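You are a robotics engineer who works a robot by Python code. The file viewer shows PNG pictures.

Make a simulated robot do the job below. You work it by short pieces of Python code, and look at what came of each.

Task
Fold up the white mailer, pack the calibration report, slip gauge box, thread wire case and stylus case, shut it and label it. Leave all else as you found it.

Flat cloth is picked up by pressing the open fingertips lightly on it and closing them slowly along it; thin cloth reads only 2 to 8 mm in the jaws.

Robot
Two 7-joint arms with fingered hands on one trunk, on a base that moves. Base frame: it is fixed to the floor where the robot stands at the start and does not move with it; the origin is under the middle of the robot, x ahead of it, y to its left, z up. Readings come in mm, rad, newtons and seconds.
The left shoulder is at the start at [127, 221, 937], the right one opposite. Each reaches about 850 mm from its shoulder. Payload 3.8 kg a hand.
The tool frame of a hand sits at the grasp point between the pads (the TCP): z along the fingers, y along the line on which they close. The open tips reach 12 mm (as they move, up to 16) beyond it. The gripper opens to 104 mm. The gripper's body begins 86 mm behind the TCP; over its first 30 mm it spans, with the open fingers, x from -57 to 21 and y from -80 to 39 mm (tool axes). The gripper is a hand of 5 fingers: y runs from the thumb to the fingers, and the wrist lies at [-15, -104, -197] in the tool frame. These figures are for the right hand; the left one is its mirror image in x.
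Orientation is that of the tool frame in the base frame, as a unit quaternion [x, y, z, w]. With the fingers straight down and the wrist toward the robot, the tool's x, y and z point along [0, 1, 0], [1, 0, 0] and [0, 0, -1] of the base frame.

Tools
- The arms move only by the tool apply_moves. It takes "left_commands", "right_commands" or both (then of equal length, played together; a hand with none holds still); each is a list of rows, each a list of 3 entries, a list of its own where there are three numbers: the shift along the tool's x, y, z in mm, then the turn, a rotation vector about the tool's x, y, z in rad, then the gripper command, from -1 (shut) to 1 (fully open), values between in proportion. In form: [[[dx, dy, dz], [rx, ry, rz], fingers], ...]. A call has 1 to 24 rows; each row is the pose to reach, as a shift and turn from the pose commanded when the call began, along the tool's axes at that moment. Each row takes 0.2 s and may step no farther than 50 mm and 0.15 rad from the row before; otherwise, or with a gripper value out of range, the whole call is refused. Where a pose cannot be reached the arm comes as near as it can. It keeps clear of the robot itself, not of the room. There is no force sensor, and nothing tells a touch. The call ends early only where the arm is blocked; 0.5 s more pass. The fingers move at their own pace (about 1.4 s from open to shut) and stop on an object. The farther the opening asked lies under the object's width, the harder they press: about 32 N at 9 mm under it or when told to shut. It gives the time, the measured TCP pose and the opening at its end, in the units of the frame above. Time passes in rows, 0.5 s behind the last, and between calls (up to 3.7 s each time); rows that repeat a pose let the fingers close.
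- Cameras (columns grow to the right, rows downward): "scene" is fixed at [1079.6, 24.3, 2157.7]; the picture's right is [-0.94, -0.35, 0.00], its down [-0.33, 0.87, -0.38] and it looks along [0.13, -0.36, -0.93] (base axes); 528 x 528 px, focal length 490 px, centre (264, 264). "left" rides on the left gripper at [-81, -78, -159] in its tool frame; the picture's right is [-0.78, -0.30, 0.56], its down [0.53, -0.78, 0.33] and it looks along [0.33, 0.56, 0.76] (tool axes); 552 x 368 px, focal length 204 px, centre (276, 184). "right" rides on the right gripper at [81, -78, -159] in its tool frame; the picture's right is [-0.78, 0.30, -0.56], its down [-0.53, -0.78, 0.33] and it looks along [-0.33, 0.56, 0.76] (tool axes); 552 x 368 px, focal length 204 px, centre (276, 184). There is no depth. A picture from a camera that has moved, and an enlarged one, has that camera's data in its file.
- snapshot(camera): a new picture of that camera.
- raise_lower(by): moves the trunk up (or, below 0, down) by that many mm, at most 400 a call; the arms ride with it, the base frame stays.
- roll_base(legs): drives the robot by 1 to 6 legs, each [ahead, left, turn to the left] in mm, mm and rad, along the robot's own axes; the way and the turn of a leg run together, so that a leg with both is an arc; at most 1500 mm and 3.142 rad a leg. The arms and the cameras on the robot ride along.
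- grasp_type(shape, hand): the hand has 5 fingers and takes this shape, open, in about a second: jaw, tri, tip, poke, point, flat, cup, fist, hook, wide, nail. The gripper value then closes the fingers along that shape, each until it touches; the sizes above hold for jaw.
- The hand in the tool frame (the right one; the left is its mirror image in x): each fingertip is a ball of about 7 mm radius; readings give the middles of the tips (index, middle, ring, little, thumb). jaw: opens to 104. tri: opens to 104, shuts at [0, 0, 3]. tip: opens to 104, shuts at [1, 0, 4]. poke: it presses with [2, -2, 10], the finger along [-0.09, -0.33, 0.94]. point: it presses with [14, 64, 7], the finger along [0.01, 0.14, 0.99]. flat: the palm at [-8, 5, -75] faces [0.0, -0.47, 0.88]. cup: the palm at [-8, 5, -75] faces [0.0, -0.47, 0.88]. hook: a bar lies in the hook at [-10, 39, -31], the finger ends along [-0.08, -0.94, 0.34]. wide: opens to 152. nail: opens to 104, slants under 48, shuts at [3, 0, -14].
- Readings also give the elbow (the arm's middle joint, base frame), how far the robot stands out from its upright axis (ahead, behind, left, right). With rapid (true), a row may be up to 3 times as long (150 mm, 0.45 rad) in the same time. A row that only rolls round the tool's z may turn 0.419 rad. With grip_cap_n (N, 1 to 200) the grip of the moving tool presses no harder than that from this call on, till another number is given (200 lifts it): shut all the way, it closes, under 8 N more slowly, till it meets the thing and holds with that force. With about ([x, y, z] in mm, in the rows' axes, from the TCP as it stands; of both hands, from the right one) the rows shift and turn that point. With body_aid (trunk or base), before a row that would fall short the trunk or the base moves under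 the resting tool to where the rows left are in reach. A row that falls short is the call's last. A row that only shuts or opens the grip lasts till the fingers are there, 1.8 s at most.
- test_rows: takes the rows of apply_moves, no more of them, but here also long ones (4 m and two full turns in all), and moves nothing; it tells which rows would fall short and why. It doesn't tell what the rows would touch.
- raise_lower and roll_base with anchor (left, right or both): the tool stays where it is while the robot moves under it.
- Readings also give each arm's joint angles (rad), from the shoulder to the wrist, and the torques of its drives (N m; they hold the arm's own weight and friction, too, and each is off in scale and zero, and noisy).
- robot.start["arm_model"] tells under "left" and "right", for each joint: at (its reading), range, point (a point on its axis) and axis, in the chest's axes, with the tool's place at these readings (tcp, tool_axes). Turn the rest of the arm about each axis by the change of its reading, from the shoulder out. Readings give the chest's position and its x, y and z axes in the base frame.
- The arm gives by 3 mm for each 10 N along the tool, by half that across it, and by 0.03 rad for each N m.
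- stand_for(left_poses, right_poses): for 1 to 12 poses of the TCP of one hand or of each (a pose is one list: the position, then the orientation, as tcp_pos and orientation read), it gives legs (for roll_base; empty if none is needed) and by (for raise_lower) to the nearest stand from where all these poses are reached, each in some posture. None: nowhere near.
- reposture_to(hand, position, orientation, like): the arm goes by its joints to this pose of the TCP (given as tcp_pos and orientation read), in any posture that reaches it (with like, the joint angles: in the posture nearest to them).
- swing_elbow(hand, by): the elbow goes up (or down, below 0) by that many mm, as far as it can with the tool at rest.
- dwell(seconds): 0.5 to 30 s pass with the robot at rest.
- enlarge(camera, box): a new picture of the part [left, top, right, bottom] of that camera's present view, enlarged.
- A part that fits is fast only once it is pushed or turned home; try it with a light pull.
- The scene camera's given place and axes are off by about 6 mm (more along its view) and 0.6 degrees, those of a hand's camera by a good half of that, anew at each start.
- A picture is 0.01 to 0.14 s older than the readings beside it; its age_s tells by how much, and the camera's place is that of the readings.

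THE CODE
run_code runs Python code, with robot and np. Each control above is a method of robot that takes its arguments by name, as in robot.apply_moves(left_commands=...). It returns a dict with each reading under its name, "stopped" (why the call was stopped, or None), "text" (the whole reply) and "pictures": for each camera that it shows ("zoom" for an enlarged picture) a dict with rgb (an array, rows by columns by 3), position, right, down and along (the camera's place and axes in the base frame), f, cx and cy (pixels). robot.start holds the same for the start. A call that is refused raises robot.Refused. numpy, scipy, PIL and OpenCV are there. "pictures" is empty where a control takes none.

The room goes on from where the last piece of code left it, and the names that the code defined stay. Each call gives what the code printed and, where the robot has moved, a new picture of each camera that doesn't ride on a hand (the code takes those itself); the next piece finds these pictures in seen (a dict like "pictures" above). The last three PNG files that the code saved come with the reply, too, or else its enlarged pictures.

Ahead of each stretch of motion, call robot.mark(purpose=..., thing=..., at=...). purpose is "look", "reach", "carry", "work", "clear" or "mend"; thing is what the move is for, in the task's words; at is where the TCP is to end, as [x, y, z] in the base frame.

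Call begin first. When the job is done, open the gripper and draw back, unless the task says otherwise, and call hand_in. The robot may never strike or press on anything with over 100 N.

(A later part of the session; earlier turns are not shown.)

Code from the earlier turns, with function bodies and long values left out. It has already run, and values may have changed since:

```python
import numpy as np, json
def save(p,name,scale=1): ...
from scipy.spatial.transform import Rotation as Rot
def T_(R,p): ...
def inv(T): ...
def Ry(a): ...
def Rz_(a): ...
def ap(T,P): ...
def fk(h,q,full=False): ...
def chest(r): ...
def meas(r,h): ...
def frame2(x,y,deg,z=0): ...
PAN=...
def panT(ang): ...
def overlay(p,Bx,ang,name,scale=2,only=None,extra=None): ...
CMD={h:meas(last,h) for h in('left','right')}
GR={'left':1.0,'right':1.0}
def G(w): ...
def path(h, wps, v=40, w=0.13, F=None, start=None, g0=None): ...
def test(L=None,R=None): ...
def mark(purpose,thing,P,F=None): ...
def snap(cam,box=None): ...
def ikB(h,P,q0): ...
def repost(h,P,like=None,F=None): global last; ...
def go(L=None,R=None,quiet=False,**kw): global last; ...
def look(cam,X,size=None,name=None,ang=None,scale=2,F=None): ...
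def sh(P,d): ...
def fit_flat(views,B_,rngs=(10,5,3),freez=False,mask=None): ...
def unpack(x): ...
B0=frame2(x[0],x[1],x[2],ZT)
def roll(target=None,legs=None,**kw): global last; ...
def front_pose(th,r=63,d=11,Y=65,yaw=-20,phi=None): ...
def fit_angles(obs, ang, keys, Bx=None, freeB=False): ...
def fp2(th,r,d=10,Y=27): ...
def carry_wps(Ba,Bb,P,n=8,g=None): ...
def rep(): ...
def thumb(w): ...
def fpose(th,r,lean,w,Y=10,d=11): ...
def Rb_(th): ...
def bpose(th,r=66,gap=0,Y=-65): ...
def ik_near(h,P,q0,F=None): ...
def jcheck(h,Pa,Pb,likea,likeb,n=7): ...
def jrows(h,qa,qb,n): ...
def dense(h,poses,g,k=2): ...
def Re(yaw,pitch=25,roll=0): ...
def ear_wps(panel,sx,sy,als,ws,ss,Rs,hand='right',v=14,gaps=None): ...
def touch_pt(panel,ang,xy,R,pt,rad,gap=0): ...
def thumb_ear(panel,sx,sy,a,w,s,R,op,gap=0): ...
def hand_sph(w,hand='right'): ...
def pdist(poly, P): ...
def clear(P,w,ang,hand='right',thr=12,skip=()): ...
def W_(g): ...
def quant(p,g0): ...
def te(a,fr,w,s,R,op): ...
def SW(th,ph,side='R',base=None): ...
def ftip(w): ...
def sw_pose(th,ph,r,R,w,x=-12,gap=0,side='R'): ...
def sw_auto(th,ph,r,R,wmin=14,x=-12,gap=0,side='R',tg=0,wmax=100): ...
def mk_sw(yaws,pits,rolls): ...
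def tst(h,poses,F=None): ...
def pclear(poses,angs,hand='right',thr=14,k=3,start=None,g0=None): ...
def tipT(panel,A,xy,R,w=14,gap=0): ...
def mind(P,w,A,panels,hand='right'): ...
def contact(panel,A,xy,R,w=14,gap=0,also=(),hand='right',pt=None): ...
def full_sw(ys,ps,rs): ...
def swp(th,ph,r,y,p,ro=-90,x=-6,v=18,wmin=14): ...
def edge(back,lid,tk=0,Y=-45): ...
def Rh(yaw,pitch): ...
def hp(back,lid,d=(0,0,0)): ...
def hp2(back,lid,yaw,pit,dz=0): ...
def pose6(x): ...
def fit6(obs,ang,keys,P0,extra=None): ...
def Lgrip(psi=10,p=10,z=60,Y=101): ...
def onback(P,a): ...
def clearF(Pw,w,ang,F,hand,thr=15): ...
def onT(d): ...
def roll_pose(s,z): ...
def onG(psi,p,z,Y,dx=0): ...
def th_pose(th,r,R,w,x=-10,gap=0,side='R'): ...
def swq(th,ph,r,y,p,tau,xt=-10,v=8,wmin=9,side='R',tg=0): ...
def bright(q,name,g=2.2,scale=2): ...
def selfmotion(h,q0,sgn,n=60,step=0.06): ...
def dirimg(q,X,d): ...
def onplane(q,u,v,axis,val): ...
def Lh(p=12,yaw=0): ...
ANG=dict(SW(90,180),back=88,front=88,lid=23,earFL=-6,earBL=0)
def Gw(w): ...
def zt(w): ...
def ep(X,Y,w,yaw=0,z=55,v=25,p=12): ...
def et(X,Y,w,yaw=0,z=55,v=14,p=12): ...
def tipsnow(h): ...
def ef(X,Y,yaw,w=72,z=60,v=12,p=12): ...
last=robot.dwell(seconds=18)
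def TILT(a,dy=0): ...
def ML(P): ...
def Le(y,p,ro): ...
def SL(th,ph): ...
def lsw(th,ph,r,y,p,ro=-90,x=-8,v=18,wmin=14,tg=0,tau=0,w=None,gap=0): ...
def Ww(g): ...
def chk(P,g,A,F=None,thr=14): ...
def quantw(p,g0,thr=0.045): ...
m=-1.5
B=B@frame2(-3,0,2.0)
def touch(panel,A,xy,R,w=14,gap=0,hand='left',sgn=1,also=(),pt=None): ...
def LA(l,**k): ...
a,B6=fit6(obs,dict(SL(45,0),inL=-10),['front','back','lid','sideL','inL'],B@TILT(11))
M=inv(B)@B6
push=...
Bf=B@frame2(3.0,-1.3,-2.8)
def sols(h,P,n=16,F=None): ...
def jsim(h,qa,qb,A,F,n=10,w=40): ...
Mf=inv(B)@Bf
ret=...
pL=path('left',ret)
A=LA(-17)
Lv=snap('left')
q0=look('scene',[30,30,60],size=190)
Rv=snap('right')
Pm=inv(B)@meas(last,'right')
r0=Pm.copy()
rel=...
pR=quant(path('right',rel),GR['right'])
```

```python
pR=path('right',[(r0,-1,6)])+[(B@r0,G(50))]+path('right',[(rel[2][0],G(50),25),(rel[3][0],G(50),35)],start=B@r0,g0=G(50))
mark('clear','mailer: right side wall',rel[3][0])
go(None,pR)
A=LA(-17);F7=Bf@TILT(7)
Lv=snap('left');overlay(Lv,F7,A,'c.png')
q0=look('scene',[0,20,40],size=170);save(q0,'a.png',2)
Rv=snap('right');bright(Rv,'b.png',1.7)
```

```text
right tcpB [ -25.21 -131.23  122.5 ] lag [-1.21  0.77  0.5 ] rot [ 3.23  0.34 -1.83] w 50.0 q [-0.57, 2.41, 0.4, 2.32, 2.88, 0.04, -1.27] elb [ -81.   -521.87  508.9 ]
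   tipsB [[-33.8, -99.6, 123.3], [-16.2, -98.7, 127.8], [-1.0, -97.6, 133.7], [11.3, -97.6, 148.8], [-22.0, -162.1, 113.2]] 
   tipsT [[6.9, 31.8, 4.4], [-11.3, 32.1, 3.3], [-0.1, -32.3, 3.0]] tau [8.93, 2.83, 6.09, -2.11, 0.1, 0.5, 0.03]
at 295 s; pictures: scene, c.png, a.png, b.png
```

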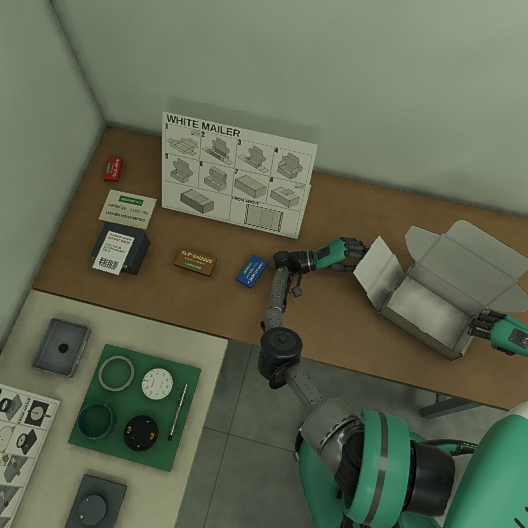

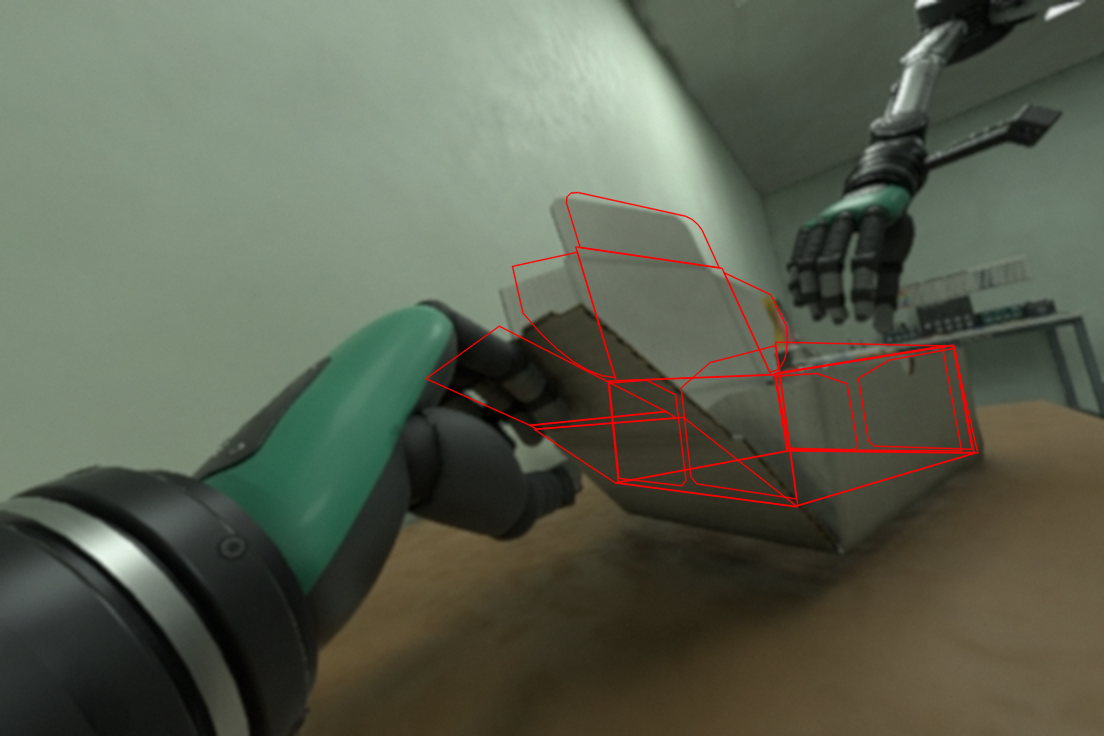

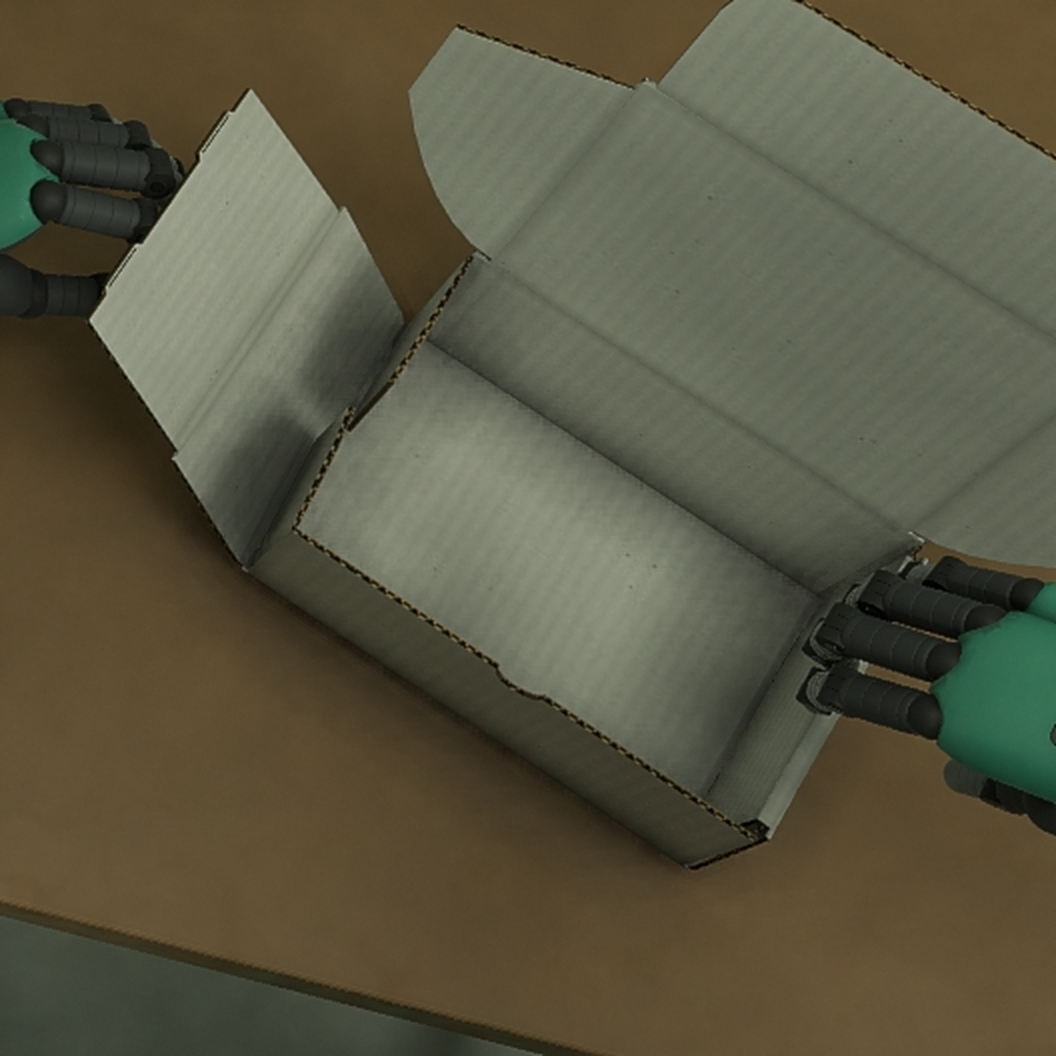

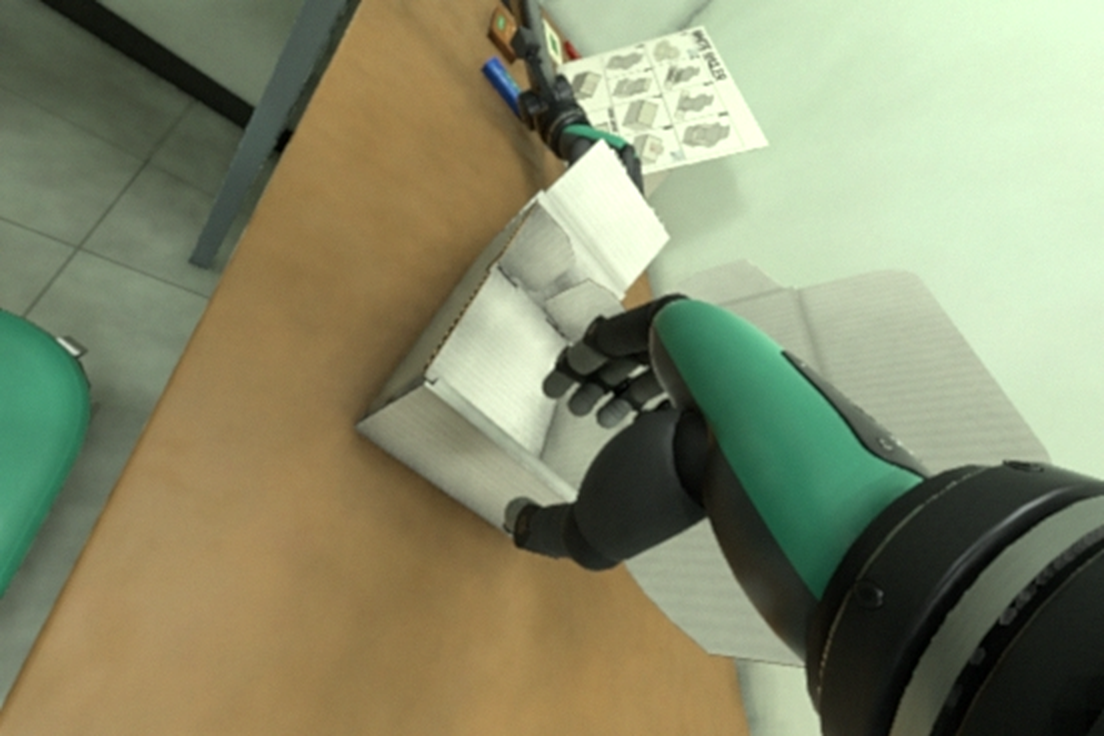

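```python
obs=[(q0,'inL',(66.5,281),250,90),(q0,'inL',(-66.5,281),91,320),(q0,'sideL',(73.3,195),345,208),(q0,'sideL',(-73.3,195),175,458),(q0,'front',(-153,110,m),297,529),(q0,'back',(153,110,m),473,256),
(q0,'front',(-153,-110.5,m),764,838),(q0,'lid',(293,102.5,m),643,81),(q0,'sideL',(-73.3,113,m),247,568),(q0,'front',(-72,-110.5,-3),688,868),(q0,'wingL',(261,174,m),459,28),(q0,'wingL',(215,174),410,92),(q0,'back',(153,-110,m),920,542),
(Lv,'front',(-72,-110.5,-3),984,456),(Lv,'sideL',(-73.3,113,m),840,551),(Lv,'inL',(-66.5,281),584,305),(Lv,'sideL',(-73.3,195,m),738,437),
(Rv,'front',(-72,-110.5,-3),357,427),(Rv,'front',(-153,-110.5,m),427,378),(Rv,'inL',(-66.5,281),602,140),(Rv,'inL',(66.5,281),668,237),(Rv,'wingL',(261,174,m),748,260),(Rv,'wingR',(261,-174,m),1000,700)][:-1]
a,B6=fit6(obs,dict(SL(45,-6),lid=-17),['front','back','lid','sideL','inL'],Bf@TILT(3))
M=inv(B)@B6;print(M[:3,3],np.degrees(Rot.from_matrix(M[:3,:3]).as_euler('xyz')),ap(M,[[-73,-114.5,0],[73,-114.5,0],[-73,113,0],[73,113,0]]))
def flat(B6):
    M=inv(B)@B6;yaw=np.degrees(Rot.from_matrix(M[:3,:3]).as_euler('xyz'))[2];c=ap(M,[0,-114.5,0])
    o=c[:2]+(Rz_(yaw)@[0,114.5,0])[:2];return B@frame2(o[0],o[1],yaw)
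B=flat(B6);ANG.update(sideL=a['sideL'],lid=a['lid'],spL=-3,inL=a['inL'],front=87,back=92)
qc=np.array(last['right_joint angles'])
Pe=T_(Rh(64,84),[-12,-55,135])
S_=sols('right',Pe);qe=[q for q in S_ if q[1]>0.2 and q[1]<1.5 and q[5]<0][0]
jsim('right',qc,qe,ANG,B,w=50)
```

```text
{'front': 87.5, 'back': 87.5, 'lid': -12.3, 'sideL': 48.6, 'inL': -4.0} res [1.69 1.36 0.76 1.47 1.2  0.87 0.33 2.41 1.48 0.74 0.97 1.82 2.13 0.6  1.14 2.17 1.13 0.64 1.72 0.71 3.06 1.79]
[-3.94 -1.9   3.12] [2.66 0.1  0.51] [[ -75.94 -116.91   -2.06]
 [  70.06 -115.63   -2.33]
 [ -77.92  110.33    8.5 ]
 [  68.07  111.62    8.24]]
    [1.09, 0.72, -1.08, 2.17, 0.87, -1.24, 0.58] [-189. -445.  231.]
    [1.65, 0.81, -1.64, 2.17, -2.15, 0.94, -2.31] [-173. -462.  342.]
    [-0.84, 2.54, 0.85, 2.17, -2.12, 0.52, -1.93] [-180. -417.  481.]
    [0.42, -0.03, -0.39, 2.17, -2.83, 1.74, 3.0] [-281. -255.   79.]
0.0 [ -22. -130.  122.] z [ 0.17  0.21 -0.96] wrist [ -34. -272.  294.] elb [ -82. -519.  507.] ['earFR:idx0 35', 'sideR:idx0 33', 'spR:idx0 29', 'inR:idx0 31']
0.1 [  12. -171.  146.] z [ 0.16  0.23 -0.96] wrist [  -8. -318.  313.] elb [-110. -571.  497.] ['wingR:lit0 24']
0.2 [  31. -208.  157.] z [ 0.13  0.24 -0.96] wrist [   6. -359.  321.] elb [-136. -615.  472.] ['wingR:lit0 10']
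0.3 [  37. -235.  157.] z [ 0.08  0.26 -0.96] wrist [  13. -388.  319.] elb [-155. -646.  435.] ['wingR:ring0 31']
0.4 [  35. -246.  147.] z [ 0.01  0.28 -0.96] wrist [  16. -401.  308.] elb [-164. -664.  389.] []
0.5 [  29. -241.  133.] z [-0.05  0.28 -0.96] wrist [  18. -395.  295.] elb [-163. -667.  340.] ['wingR:ring0 39']
0.6 [  21. -220.  119.] z [-0.11  0.26 -0.96] wrist [  18. -372.  284.] elb [-150. -655.  295.] ['wingR:ring1 22']
0.7 [  13. -187.  110.] z [-0.14  0.23 -0.96] wrist [  14. -332.  280.] elb [-129. -628.  258.] ['wingR:lit2 -3', 'sideR:idx0 40']
0.8 [   5. -146.  109.] z [-0.13  0.18 -0.97] wrist [   3. -282.  286.] elb [-101. -590.  233.] ['back:ring0 31', 'lid:lit2 23', 'wingR:lit2 5', 'earBR:mid0 21', 'earFR:idx0 35', 'sideR:mid0 14', 'spR:mid0 13', 'inR:mid0 17']
0.9 [  -3. -101.  117.] z [-0.07  0.13 -0.99] wrist [ -18. -227.  301.] elb [ -71. -543.  224.] ['back:ring0 40', 'lid:lit2 17', 'tuck:palm 34', 'wingR:lit2 21', 'earBR:ring0 39', 'earFR:th0 28', 'sideR:th0 20', 'spR:th0 20', 'inR:th0 26']
1.0 [-12. -55. 135.] z [ 0.05  0.09 -0.99] wrist [ -53. -173.  320.] elb [ -44. -490.  231.] ['lid:lit0 33', 'spR:th0 38', 'inR:th0 38']
at 295 s; pictures: none, as the robot has not moved
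```

```python
def jclear(h,qa,qb,A,F,w=50,n=10,t0=0.1):
    C_=chest(last);Ts=panT(A);best=1e9;S,N=hand_sph(w,h)
    for t in np.linspace(t0,1,n):
        X=ap(inv(F)@C_@fk(h,qa+(qb-qa)*t),S[:,:3])
        for k in PAN: best=min(best,(pdist(PAN[k][3],ap(inv(Ts[k]),X))-S[:,3]).min())
    return best
res=[]
for xyz in([-60,-60,150],[-90,-70,150],[-60,-50,190],[-100,-40,170],[-40,-30,180]):
  for yaw,pit in((64,84),(50,75),(80,90),(40,88)):
    Pe=T_(Rh(yaw,pit),xyz);q,e=ikB('right',Pe,qe)
    if e<2e-3: res.append((round(jclear('right',qc,q,ANG,B)),xyz,yaw,pit,q.round(2).tolist()))
for r in sorted(res,key=lambda r:-r[0])[:10]: print(r)
```

```text
(31, [-60, -50, 190], 50, 75, [1.26, 0.67, -1.2, 2.41, 0.62, -1.46, 1.09])
(24, [-100, -40, 170], 64, 84, [1.34, 0.63, -1.26, 2.35, 0.86, -1.37, 0.92])
(24, [-100, -40, 170], 40, 88, [1.67, 0.48, -1.52, 2.29, 0.93, -1.55, 1.49])
(23, [-60, -50, 190], 40, 88, [1.65, 0.58, -1.43, 2.25, 0.98, -1.52, 1.34])
(22, [-40, -30, 180], 50, 75, [1.19, 0.61, -1.17, 2.31, 0.57, -1.44, 1.01])
(21, [-60, -60, 150], 64, 84, [1.17, 0.73, -1.15, 2.32, 0.85, -1.3, 0.74])
(21, [-90, -70, 150], 64, 84, [1.18, 0.75, -1.19, 2.41, 0.82, -1.34, 0.83])
(18, [-90, -70, 150], 80, 90, [1.25, 0.74, -1.18, 2.29, 1.12, -1.27, 0.47])
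(17, [-60, -50, 190], 64, 84, [1.35, 0.7, -1.18, 2.28, 0.98, -1.32, 0.79])
(16, [-90, -70, 150], 40, 88, [1.53, 0.61, -1.47, 2.37, 0.83, -1.57, 1.42])
at 295 s; pictures: none, as the robot has not moved
```

```python
Pe=T_(Rh(50,75),[-60,-50,190]);q,e=ikB('right',Pe,qe)
Pp=T_(Rh(64,89),[-9,-33,14])
mark('reach','mailer: floor, to hold it down',Pp)
repost('right',Pe,like=q)
dn=[(T_(Rh(60,86),[-16,-36,100]),G(42),40),(T_(Rh(64,89),[-9,-33,30]),G(40),30),(T_(Rh(64,89),[-9,-33,7]),G(40),7)]
pR=quant(path('right',dn),GR['right']);test(None,pR)
for P,g in pR: print((inv(B)@P)[:3,3],round(W_(g)),clearF(P,W_(g),ANG,B,'right',16))
q0=look('scene',[0,20,40],size=170,name='a.png',ang=ANG)
Rv=snap('right');overlay(Rv,B@TILT(2.7),ANG,'b.png')
```

```text
Traceback (most recent call last):
  File "code184", line 5, in <module>
    repost('right',Pe,like=q)
    ~~~~~~^^^^^^^^^^^^^^^^^^^
  File "code18", line 5, in repost
    last=robot.reposture_to(hand=h,position=W[:3,3].tolist(),orientation=Rot.from_matrix(W[:3,:3]).as_quat().tolist(),**k)
Refused: it found no way there; nothing moved
at 295 s; pictures: scene
```

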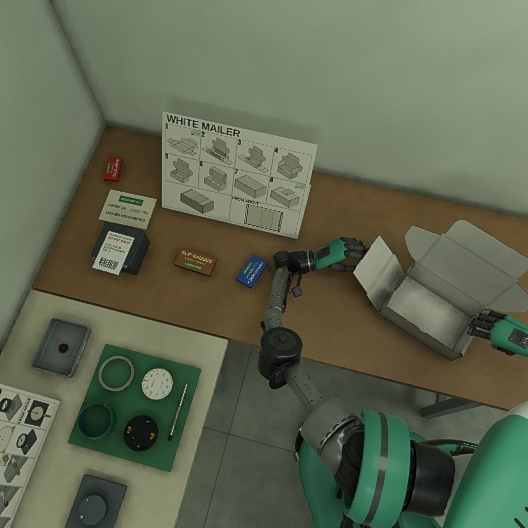

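```python
for nm,P in(('Pe',Pe),('above',T_(Rh(64,84),[-12,-55,135])),('above80',T_(Rh(85,80),[-15,-60,125])),('press',Pp)):
    print(nm,tst('right',[(P,0)]))
print(tst('right',[(T_(Rh(85,80),[-15,-60,125]),0),(T_(Rh(85,85),[-10,-40,14]),0)]))
print(tst('right',[(T_(Rh(64,84),[-12,-55,135]),0),(Pp,0)]))
def posel(P,F=None):
    W=(B if F is None else F)@P;return W[:3,3].tolist()+Rot.from_matrix(W[:3,:3]).as_quat().tolist()
print(robot.stand_for(right_poses=[posel(Pe),posel(Pp)])['text'])
C_=chest(last)
for h in('left','right'): print(h,ap(inv(B)@C_,fk(h,np.array(last[h+'_joint angles']),True)[1]).round(0).tolist())
print((inv(B0)@B)[:3,3],np.degrees(np.arctan2((inv(B0)@B)[1,0],(inv(B0)@B)[0,0])))
```

```text
Pe right hand would fall short: row 1 (row 1: joint 2, 5 at its end (1 is at the shoulder); short by 86.0 mm and 0.576 rad; another posture of the arm reaches the last pose; with body_aid the robot looks for a place from which the rows are in reach)
above right hand would fall short: row 1 (row 1: joint 2, 5 at its end (1 is at the shoulder); short by 58.0 mm and 0.401 rad; another posture of the arm reaches the last pose; with body_aid the robot looks for a place from which the rows are in reach)
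above80 every row is in reach
press right hand would fall short: row 1 (row 1: joint 2, 5 at its end (1 is at the shoulder); short by 116.0 mm and 0.471 rad; another posture of the arm reaches the last pose; with body_aid the robot looks for a place from which the rows are in reach)
right hand would fall short: row 2 (row 2: joint 1, 2 at its end (1 is at the shoulder); short by 24.0 mm and 0.017 rad; another posture of the arm reaches the last pose; with body_aid the robot looks for a place from which the rows are in reach)
right hand would fall short: row 1, 2 (row 1: joint 2, 5 at its end (1 is at the shoulder); short by 58.0 mm and 0.401 rad; another posture of the arm reaches the last pose; with body_aid the robot looks for a place from which the rows are in reach)
legs: []
by: 0.0
left [[-443.0, -63.0, 346.0], [-469.0, 1.0, 346.0], [-447.0, 80.0, 314.0], [-371.0, 252.0, 229.0], [-302.0, 317.0, 175.0], [-129.0, 398.0, 60.0], [-94.0, 357.0, 72.0]]
right [[-327.0, -344.0, 346.0], [-301.0, -408.0, 346.0], [-242.0, -447.0, 397.0], [-82.0, -519.0, 507.0], [-47.0, -438.0, 443.0], [-34.0, -272.0, 294.0], [-29.0, -231.0, 258.0]]
[26.41 -2.28  0.  ] -20.786172038891095
at 295 s; pictures: scene
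```

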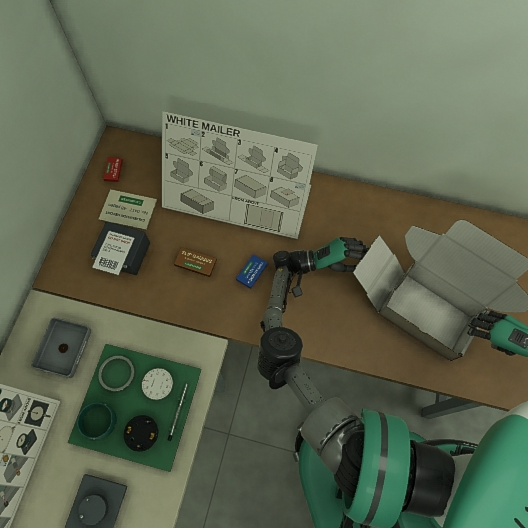

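```python
res=[]
for xyz in([-60,-50,190],[-100,-40,170],[-110,-60,130],[-130,-100,130],[-140,-160,120],[-130,-220,110],[-120,-60,200],[-80,0,180],[-150,-20,150]):
  for yaw,pit in((64,84),(50,70),(75,65),(60,55),(40,60),(35,80)):
    Pe=T_(Rh(yaw,pit),xyz);q,e=ikB('right',Pe,qe)
    if e<2e-3 and q[3]<2.42: res.append((round(jclear('right',qc,q,ANG,B)),xyz,yaw,pit,q.round(2).tolist()))
res=sorted(res,key=lambda r:-r[0])
for r in res[:22]: print(r)
```

```text
(28, [-60, -50, 190], 35, 80, [1.62, 0.57, -1.46, 2.33, 0.78, -1.61, 1.49])
(26, [-150, -20, 150], 35, 80, [1.74, 0.24, -1.68, 2.33, 0.78, -1.7, 1.86])
(25, [-60, -50, 190], 75, 65, [0.87, 0.84, -0.88, 2.41, 0.81, -0.96, 0.47])
(24, [-100, -40, 170], 64, 84, [1.34, 0.63, -1.26, 2.35, 0.86, -1.37, 0.92])
(22, [-100, -40, 170], 35, 80, [1.66, 0.45, -1.57, 2.36, 0.75, -1.66, 1.65])
(20, [-80, 0, 180], 35, 80, [1.65, 0.36, -1.53, 2.19, 0.76, -1.62, 1.57])
(17, [-60, -50, 190], 64, 84, [1.35, 0.7, -1.18, 2.28, 0.98, -1.32, 0.79])
(16, [-80, 0, 180], 75, 65, [0.92, 0.64, -1.0, 2.33, 0.64, -1.04, 0.54])
(15, [-150, -20, 150], 64, 84, [1.35, 0.48, -1.38, 2.37, 0.74, -1.44, 1.08])
(14, [-80, 0, 180], 64, 84, [1.38, 0.51, -1.27, 2.18, 0.89, -1.35, 0.87])
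(-3, [-80, 0, 180], 50, 70, [1.09, 0.45, -1.2, 2.33, 0.34, -1.54, 1.05])
(-11, [-80, 0, 180], 40, 60, [0.39, 0.09, -0.96, 2.36, -0.41, -1.52, 0.58])
at 295 s; pictures: none, as the robot has not moved
```

```python
mark('reach','mailer: floor, to hold it down',Pp)
done=False
for r in [res[3],res[2],res[0],res[4],res[5]]:
    try:
        repost('right',T_(Rh(r[2],r[3]),r[1]),like=r[4]);print('ok',r);done=True;break
    except robot.Refused as e: print(r[1:4],e)
```

```text
([-100, -40, 170], 64, 84) it found no way there; nothing moved
None []
right tcpB [-60.21 -49.67 189.  ] lag [-0.21  0.33 -1.  ] rot [1.14 3.57 1.81] w 50.0 q [0.88, 0.84, -0.87, 2.42, 0.82, -0.97, 0.47] elb [ -74.31 -533.82  207.8 ]
   tipsB [[-59.0, -18.3, 198.5], [-41.4, -23.1, 199.5], [-26.0, -27.5, 202.5], [-12.5, -34.7, 214.6], [-69.4, -76.9, 172.5]] 
   tipsT [[6.9, 31.8, 4.4], [-11.3, 32.1, 3.3], [1.8, -33.0, 2.8]] tau [8.63, 1.86, 6.88, 2.39, -0.27, 1.03, -0.01]
ok (25, [-60, -50, 190], 75, 65, [0.87, 0.84, -0.88, 2.41, 0.81, -0.96, 0.47])
at 300 s; pictures: scene
```

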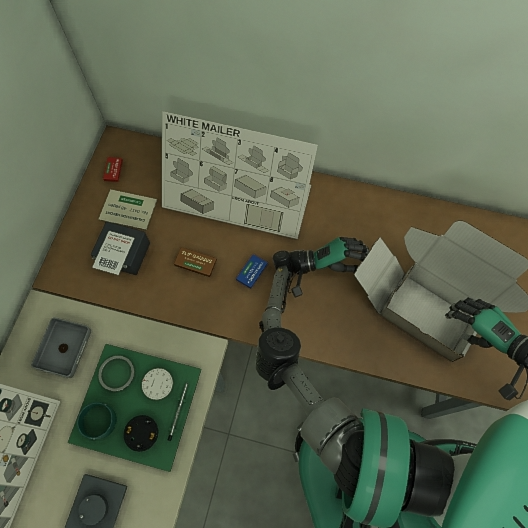

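```python
dn=[(T_(Rh(68,84),[-18,-36,105]),G(42),40),(T_(Rh(66,89),[-9,-33,32]),G(40),30),(T_(Rh(66,89),[-9,-33,7]),G(40),7)]
pR=quant(path('right',dn),GR['right']);test(None,pR)
for P,g in pR: print((inv(B)@P)[:3,3],round(W_(g)),clearF(P,W_(g),ANG,B,'right',16))
q0=look('scene',[0,20,40],size=170,name='a.png',ang=ANG)
Rv=snap('right');overlay(Rv,B,ANG,'b.png')
Lv=snap('left');overlay(Lv,B,ANG,'c.png')
```

```text
9 rows: every row is in reach
right fingertips at the last pose, as now bent (base frame): [[780.0, -491.0, 854.0], [769.0, -504.0, 854.0], [759.0, -518.0, 858.0], [752.0, -530.0, 870.0], [726.0, -454.0, 853.0]]
[-44.98 -44.99 159.61] 50 []
[-29.97 -39.99 129.22] 44 []
[-17.28 -35.76  99.14] 44 []
[-13.71 -34.57  70.24] 44 []
[-10.15 -33.38  41.34] 40 ['bench:th0 29']
[ -9.  -33.   27.4] 40 ['base:th0 12', 'back:lit2 14', 'lid:lit2 14', 'bench:th0 15']
[ -9.  -33.   20.6] 40 ['base:th0 5', 'back:lit2 14', 'lid:lit2 15', 'bench:th0 8']
[ -9.  -33.   13.8] 40 ['base:th0 -1', 'back:lit2 14', 'lid:lit2 15', 'inR:th2 16', 'bench:th0 1']
[ -9. -33.   7.] 40 ['base:th0 -8', 'back:lit2 14', 'inR:th2 15', 'bench:th0 -5']
at 300 s; pictures: scene, a.png, b.png, c.png
```

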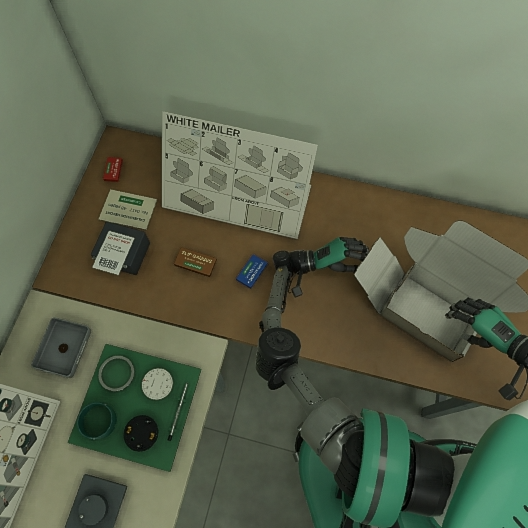

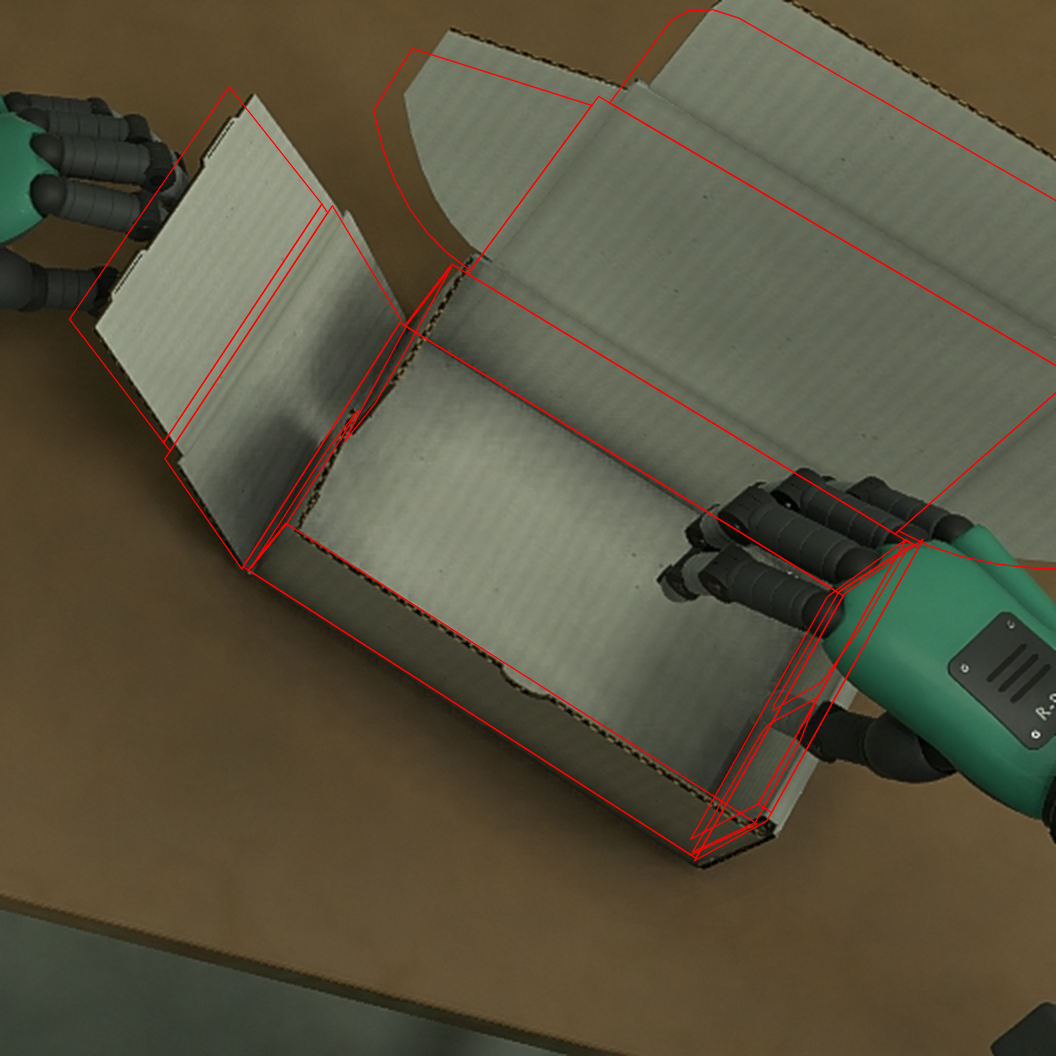

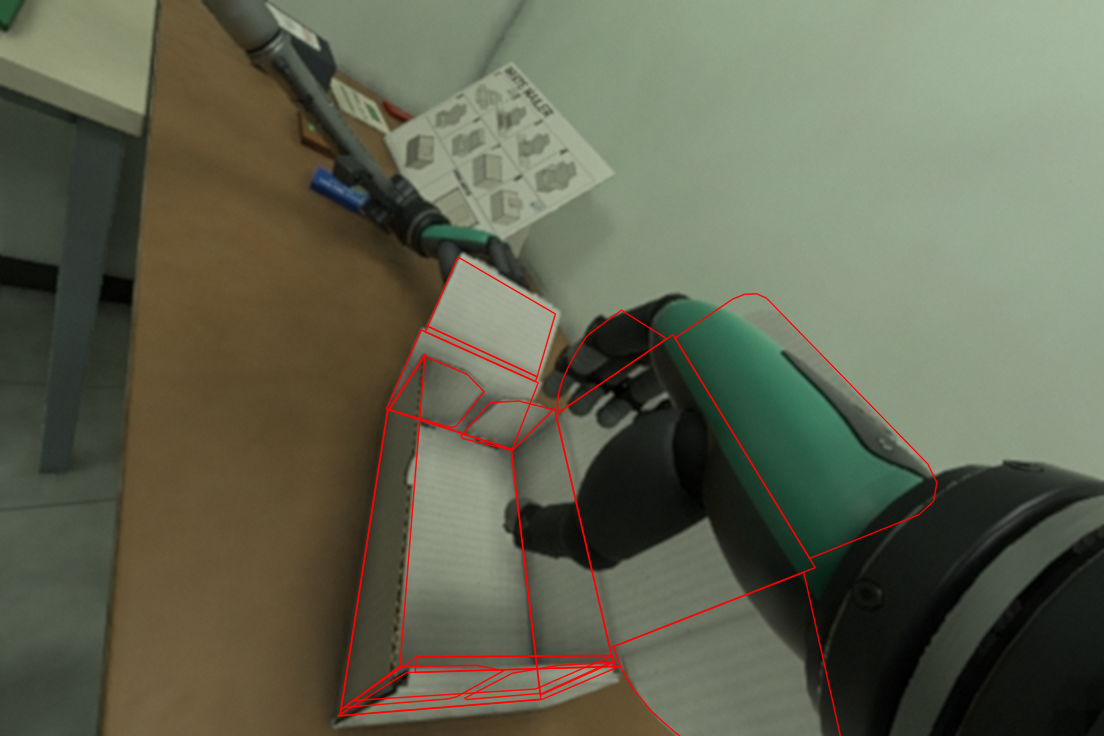

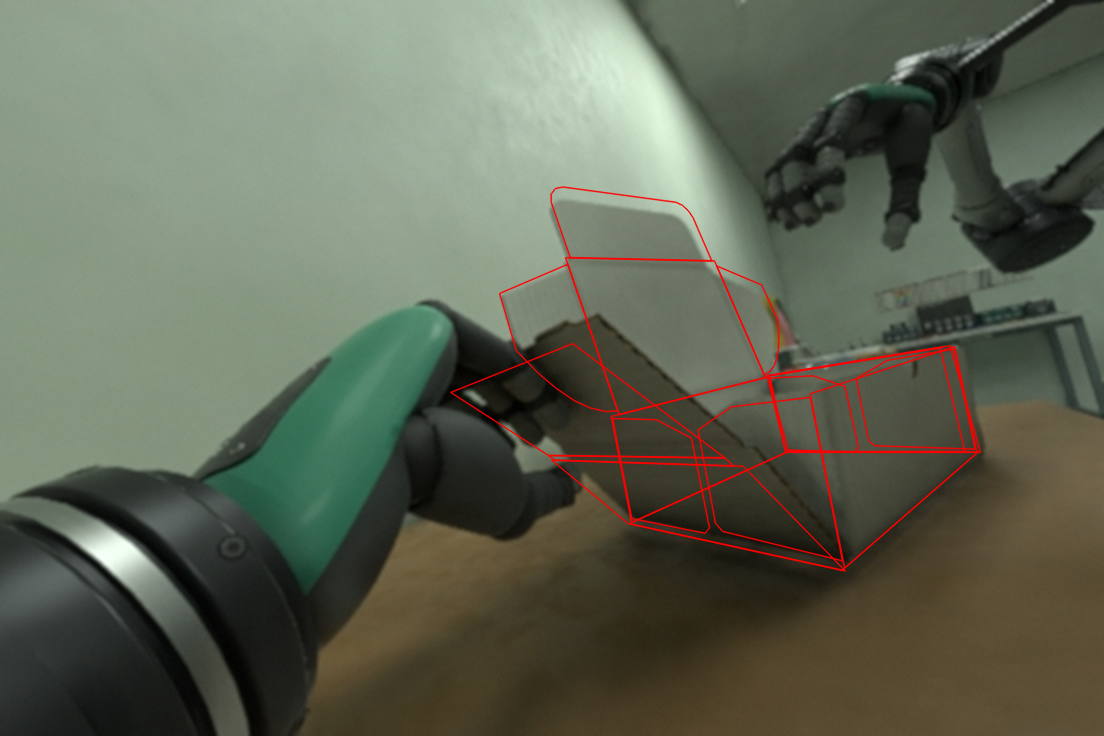

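```python
B=B@frame2(0,-3,0);ANG.update(lid=-17,sideL=52)
pR=quant(path('right',dn),GR['right'])
S1=lsw(68,6,40,-21,21,-79,x=-10,w=34,v=11);S2=lsw(86,24,51,-12,23,-87,x=-10,tg=3,v=10)
for s in(S1,S2): chk(s[0],s[1],SL(s[3],s[4]))
pl=quantw(path('left',[S1,S2],w=0.08),GR['left'])
pL=[(CMD['left'],GR['left'])]*(len(pR))+pl
test(pL,pR)
mark('reach','mailer: floor, to hold it down',dn[-1][0])
go(None,pR)
mark('work','mailer: raise the left side wall',S2[0])
go(pl)
A=SL(86,24)
Lv=snap('left');overlay(Lv,B,A,'c.png')
q0=look('scene',[0,40,60],size=160);overlay(q0,B,A,'a.png')
Rv=snap('right');overlay(Rv,B,A,'b.png')
```

```text
[-20. 179.  98.] w 34 wrist [-104.  384.   71.] cam [-169.  305.   98.] ['inL:idx0 0', 'bench:wrist 33']
[-16. 125. 119.] w 42 wrist [-53. 345.  99.] cam [-136.  279.  113.] ['sideL:th0 4', 'spL:th0 3', 'inL:idx0 0']
19 rows: every row is in reach
left fingertips at the last pose, as now bent (base frame): [[895.0, -501.0, 981.0], [894.0, -518.0, 981.0], [897.0, -534.0, 982.0], [907.0, -549.0, 988.0], [907.0, -506.0, 955.0]]
right fingertips at the last pose, as now bent (base frame): [[777.0, -490.0, 854.0], [766.0, -503.0, 854.0], [756.0, -517.0, 858.0], [749.0, -529.0, 870.0], [723.0, -454.0, 853.0]]
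right tcpB [ -9.59 -31.9   15.5 ] lag [-0.59  1.1   8.5 ] rot [-3.61  1.8   0.15] w 42.0 q [0.88, 0.59, -1.12, 1.95, 0.7, -1.14, 0.43] elb [ -71.43 -461.73  172.  ]
   tipsB [[-3.9, -5.3, 11.8], [11.9, -10.7, 12.0], [27.0, -17.5, 15.1], [41.1, -22.0, 27.6], [-21.4, -58.4, 12.3]] 
   tipsT [[5.6, 26.6, 4.1], [-11.0, 28.0, 3.9], [0.0, -29.1, 2.8]] tau [6.01, 1.29, 1.73, 0.16, -0.09, -0.25, -0.16]
left tcpB [-17.6  125.77 119.9 ] lag [-1.28  0.34  1.37] rot [ 4.82 -4.29 -3.36] w 41.2 q [1.21, 0.71, -1.53, 0.84, 0.13, 1.69, 1.2] elb [-329.21  241.02  237.7 ]
   tipsB [[-17.9, 110.5, 144.0], [-2.4, 114.7, 144.0], [12.4, 121.3, 145.1], [24.9, 134.4, 150.7], [-20.0, 133.8, 92.3]] 
   tipsT [[-4.8, 27.8, 4.2], [11.3, 28.2, 3.3], [0.7, -28.7, 3.2]] tau [15.29, 1.67, 5.96, -0.62, 1.02, 0.24, 0.04]
at 305 s; pictures: scene, c.png, a.png, b.png
```

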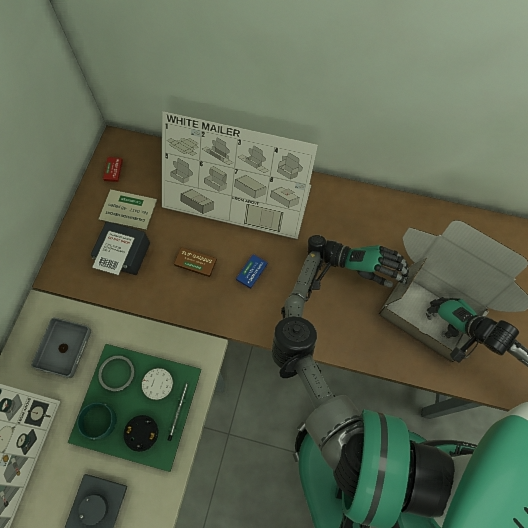

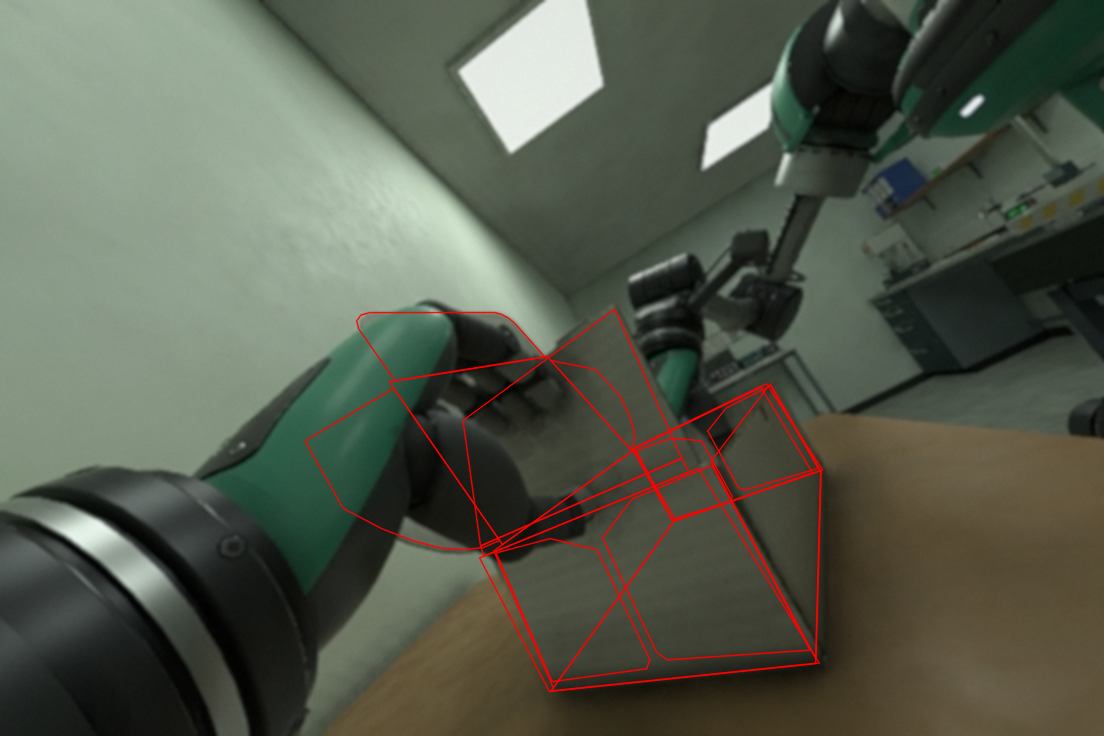

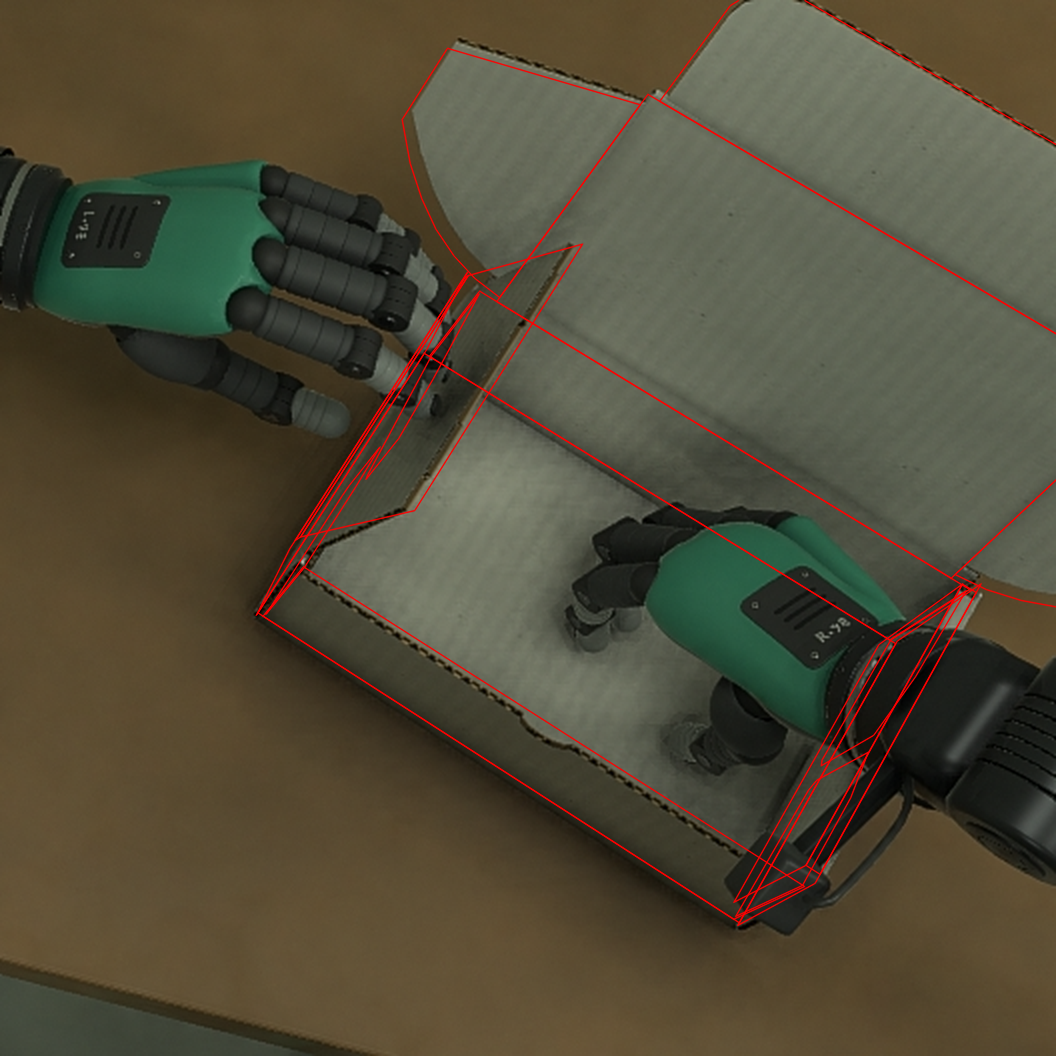

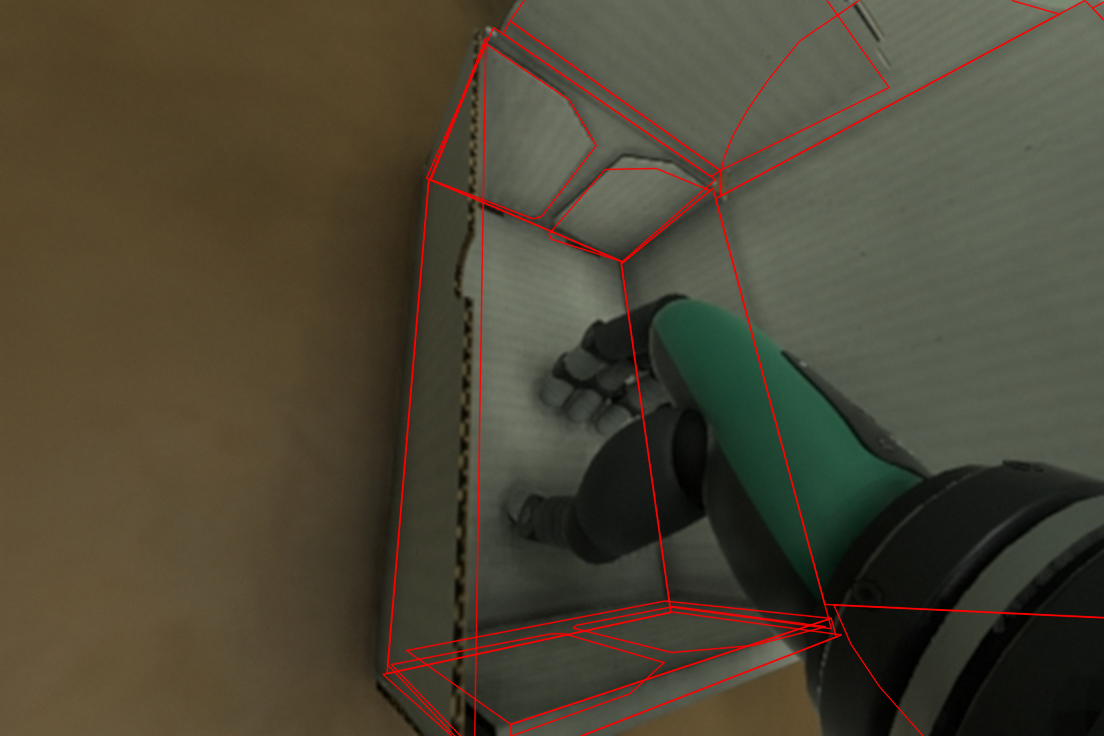

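```python
obs=[(q0,'inL',(66.5,281,m),572,243),(q0,'inL',(-66.5,281,m),405,511),(q0,'sideL',(-73.3,195,m),303,560),(q0,'front',(-153,110,m),304,572),
(q0,'lid',(293,102.5,m),657,94),(q0,'sideL',(-73.3,113,-3),256,611),(q0,'front',(-72,-110.5,-3),737,928),(q0,'wingL',(261,174,m),458,41),(q0,'back',(153,-110,m),972,577),
(Lv,'front',(-72,-110.5,-3),823,470),(Lv,'sideL',(-73.3,113,-3),818,664),(Lv,'sideL',(73.3,113,-3),552,692),(Lv,'inL',(-66.5,281,-3),613,305),(Lv,'front',(-153,-110.5,m),775,386),
(Rv,'front',(-72,-110.5,-3),377,683),(Rv,'front',(-153,110.5,m),477,33),(Rv,'base',(70.5,111),622,261),(Rv,'back',(153,110,0),720,185),(Rv,'inL',(66.5,281),895,70)]
a,Bn=fit_angles(obs,dict(SL(88,16),spL=8),['front','back','lid','sideL','inL'],freeB=True)
def lswq(th,ph,r,y,p,tau,xt=-10,v=9,wmin=9,tg=0):
    P,g,v,th,ph=swq(th,ph,r,y,p,tau,xt,v,wmin,tg=tg);return (ML(P),Gw(W_(g)),v,th,ph)
B=Bn;ANG.update(front=a['front'],back=a['back'],lid=a['lid'],earFL=90,earBL=90)
s3=[lswq(90,45,51,-10,34,0,xt=-14),lswq(90,65,50,-8,45,0,xt=-12),lswq(90,85,48,-6,54,2),lswq(90,106,47,-3,62,4,tg=-1),lswq(90,128,47,-2,69,8,tg=-1),lswq(90,150,48,-1,76,12,tg=-1),lswq(90,168,49,0,80,14,xt=-8),lswq(90,180,49,0,83,16,xt=-8)]
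for s in s3: chk(s[0],s[1],SL(s[3],s[4]))
print(tst('left',s3))
```

```text
{'front': np.float64(86.8), 'back': np.float64(89.3), 'lid': np.float64(-14.3), 'sideL': np.float64(89.8), 'inL': np.float64(5.6)} [-0.54 -1.55  0.42] res [2.19 2.24 0.68 1.93 2.4  2.75 0.69 2.04 1.9  1.07 1.66 1.87 2.41 3.43 2.45 1.06 2.92 4.   2.07]
[-11. 106. 106.] w 60 wrist [-34. 327. 130.] cam [-121.  265.  130.] ['earBL:th0 13', 'earFL:th0 3', 'sideL:th0 -0', 'spL:th0 5', 'inL:idx0 0']
[-8. 98. 97.] w 63 wrist [-23. 311. 162.] cam [-112.  253.  154.] ['earBL:th0 11', 'earFL:th0 2', 'sideL:th0 -1', 'spL:th0 10', 'inL:idx0 0']
[-8. 95. 85.] w 62 wrist [-17. 295. 183.] cam [-108.  242.  164.] ['earBL:th0 9', 'earFL:th0 2', 'sideL:th0 -1', 'spL:th0 13', 'inL:idx0 -0']
[-10.  93.  73.] w 57 wrist [-13. 278. 198.] cam [-105.  232.  170.] ['earBL:th0 9', 'earFL:th0 1', 'sideL:th0 -2', 'spL:th1 14', 'inL:idx0 -0']
[-11.  94.  59.] w 49 wrist [-22. 262. 206.] cam [-112.  221.  167.] ['earBL:th0 8', 'earFL:th0 1', 'sideL:th0 -2', 'spL:th1 14', 'inL:idx0 -0']
[-12.  99.  47.] w 37 wrist [-34. 247. 212.] cam [-121.  211.  163.] ['earBL:th0 9', 'earFL:th0 2', 'sideL:th0 -1', 'spL:th1 14', 'inL:idx0 -0', 'bench:th0 29']
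[-10. 105.  40.] w 24 wrist [-38. 242. 214.] cam [-123.  209.  159.] ['earBL:th0 8', 'earFL:th0 2', 'sideL:th0 -1', 'spL:lit1 13', 'inL:idx0 0', 'bench:th0 24']
[ -9. 110.  37.] w 14 wrist [-45. 238. 217.] cam [-128.  207.  157.] ['earBL:lit0 4', 'earFL:th0 3', 'sideL:th0 -0', 'spL:lit1 5', 'inL:lit0 -2', 'bench:th0 23']
every row is in reach
at 305 s; pictures: scene
```

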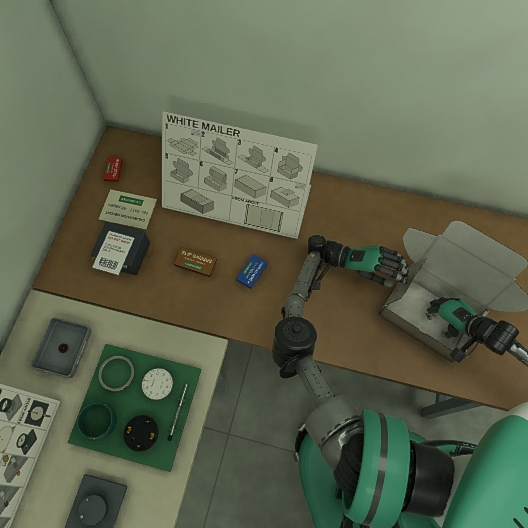

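```python
pL=quantw(path('left',s3[:5],w=0.08),GR['left']);test(pL)
mark('work','mailer: roll the left inner wall in',s3[4][0])
go(pL)
A=SL(90,128)
Lv=snap('left');overlay(Lv,B,A,'c.png')
q0=look('scene',[0,60,60],size=110);overlay(q0,B,A,'a.png')
q1=look('right',[0,90,50],size=200);overlay(q1,B,A,'b.png')
```

```text
11 rows: every row is in reach
left fingertips at the last pose, as now bent (base frame): [[845.0, -491.0, 916.0], [842.0, -506.0, 918.0], [839.0, -521.0, 925.0], [840.0, -535.0, 938.0], [896.0, -509.0, 897.0]]
left tcpB [-12.1   94.75  63.  ] lag [-1.1   0.84  3.62] rot [ 5.   -3.    2.18] w 51.8 q [1.54, 0.81, -1.79, 1.3, -0.48, 1.21, 1.25] elb [-335.43  269.33  310.4 ]
   tipsB [[-17.9, 60.7, 70.8], [-1.5, 61.6, 72.9], [14.6, 66.5, 78.7], [27.7, 70.2, 91.6], [-10.0, 122.7, 49.9]] 
   tipsT [[-5.9, 34.7, 4.0], [10.7, 34.3, 4.1], [1.2, -30.8, 2.5]] tau [13.1, -0.66, 6.03, -0.11, 0.53, 0.03, 0.06]
at 307 s; pictures: scene, c.png, a.png, b.png
```

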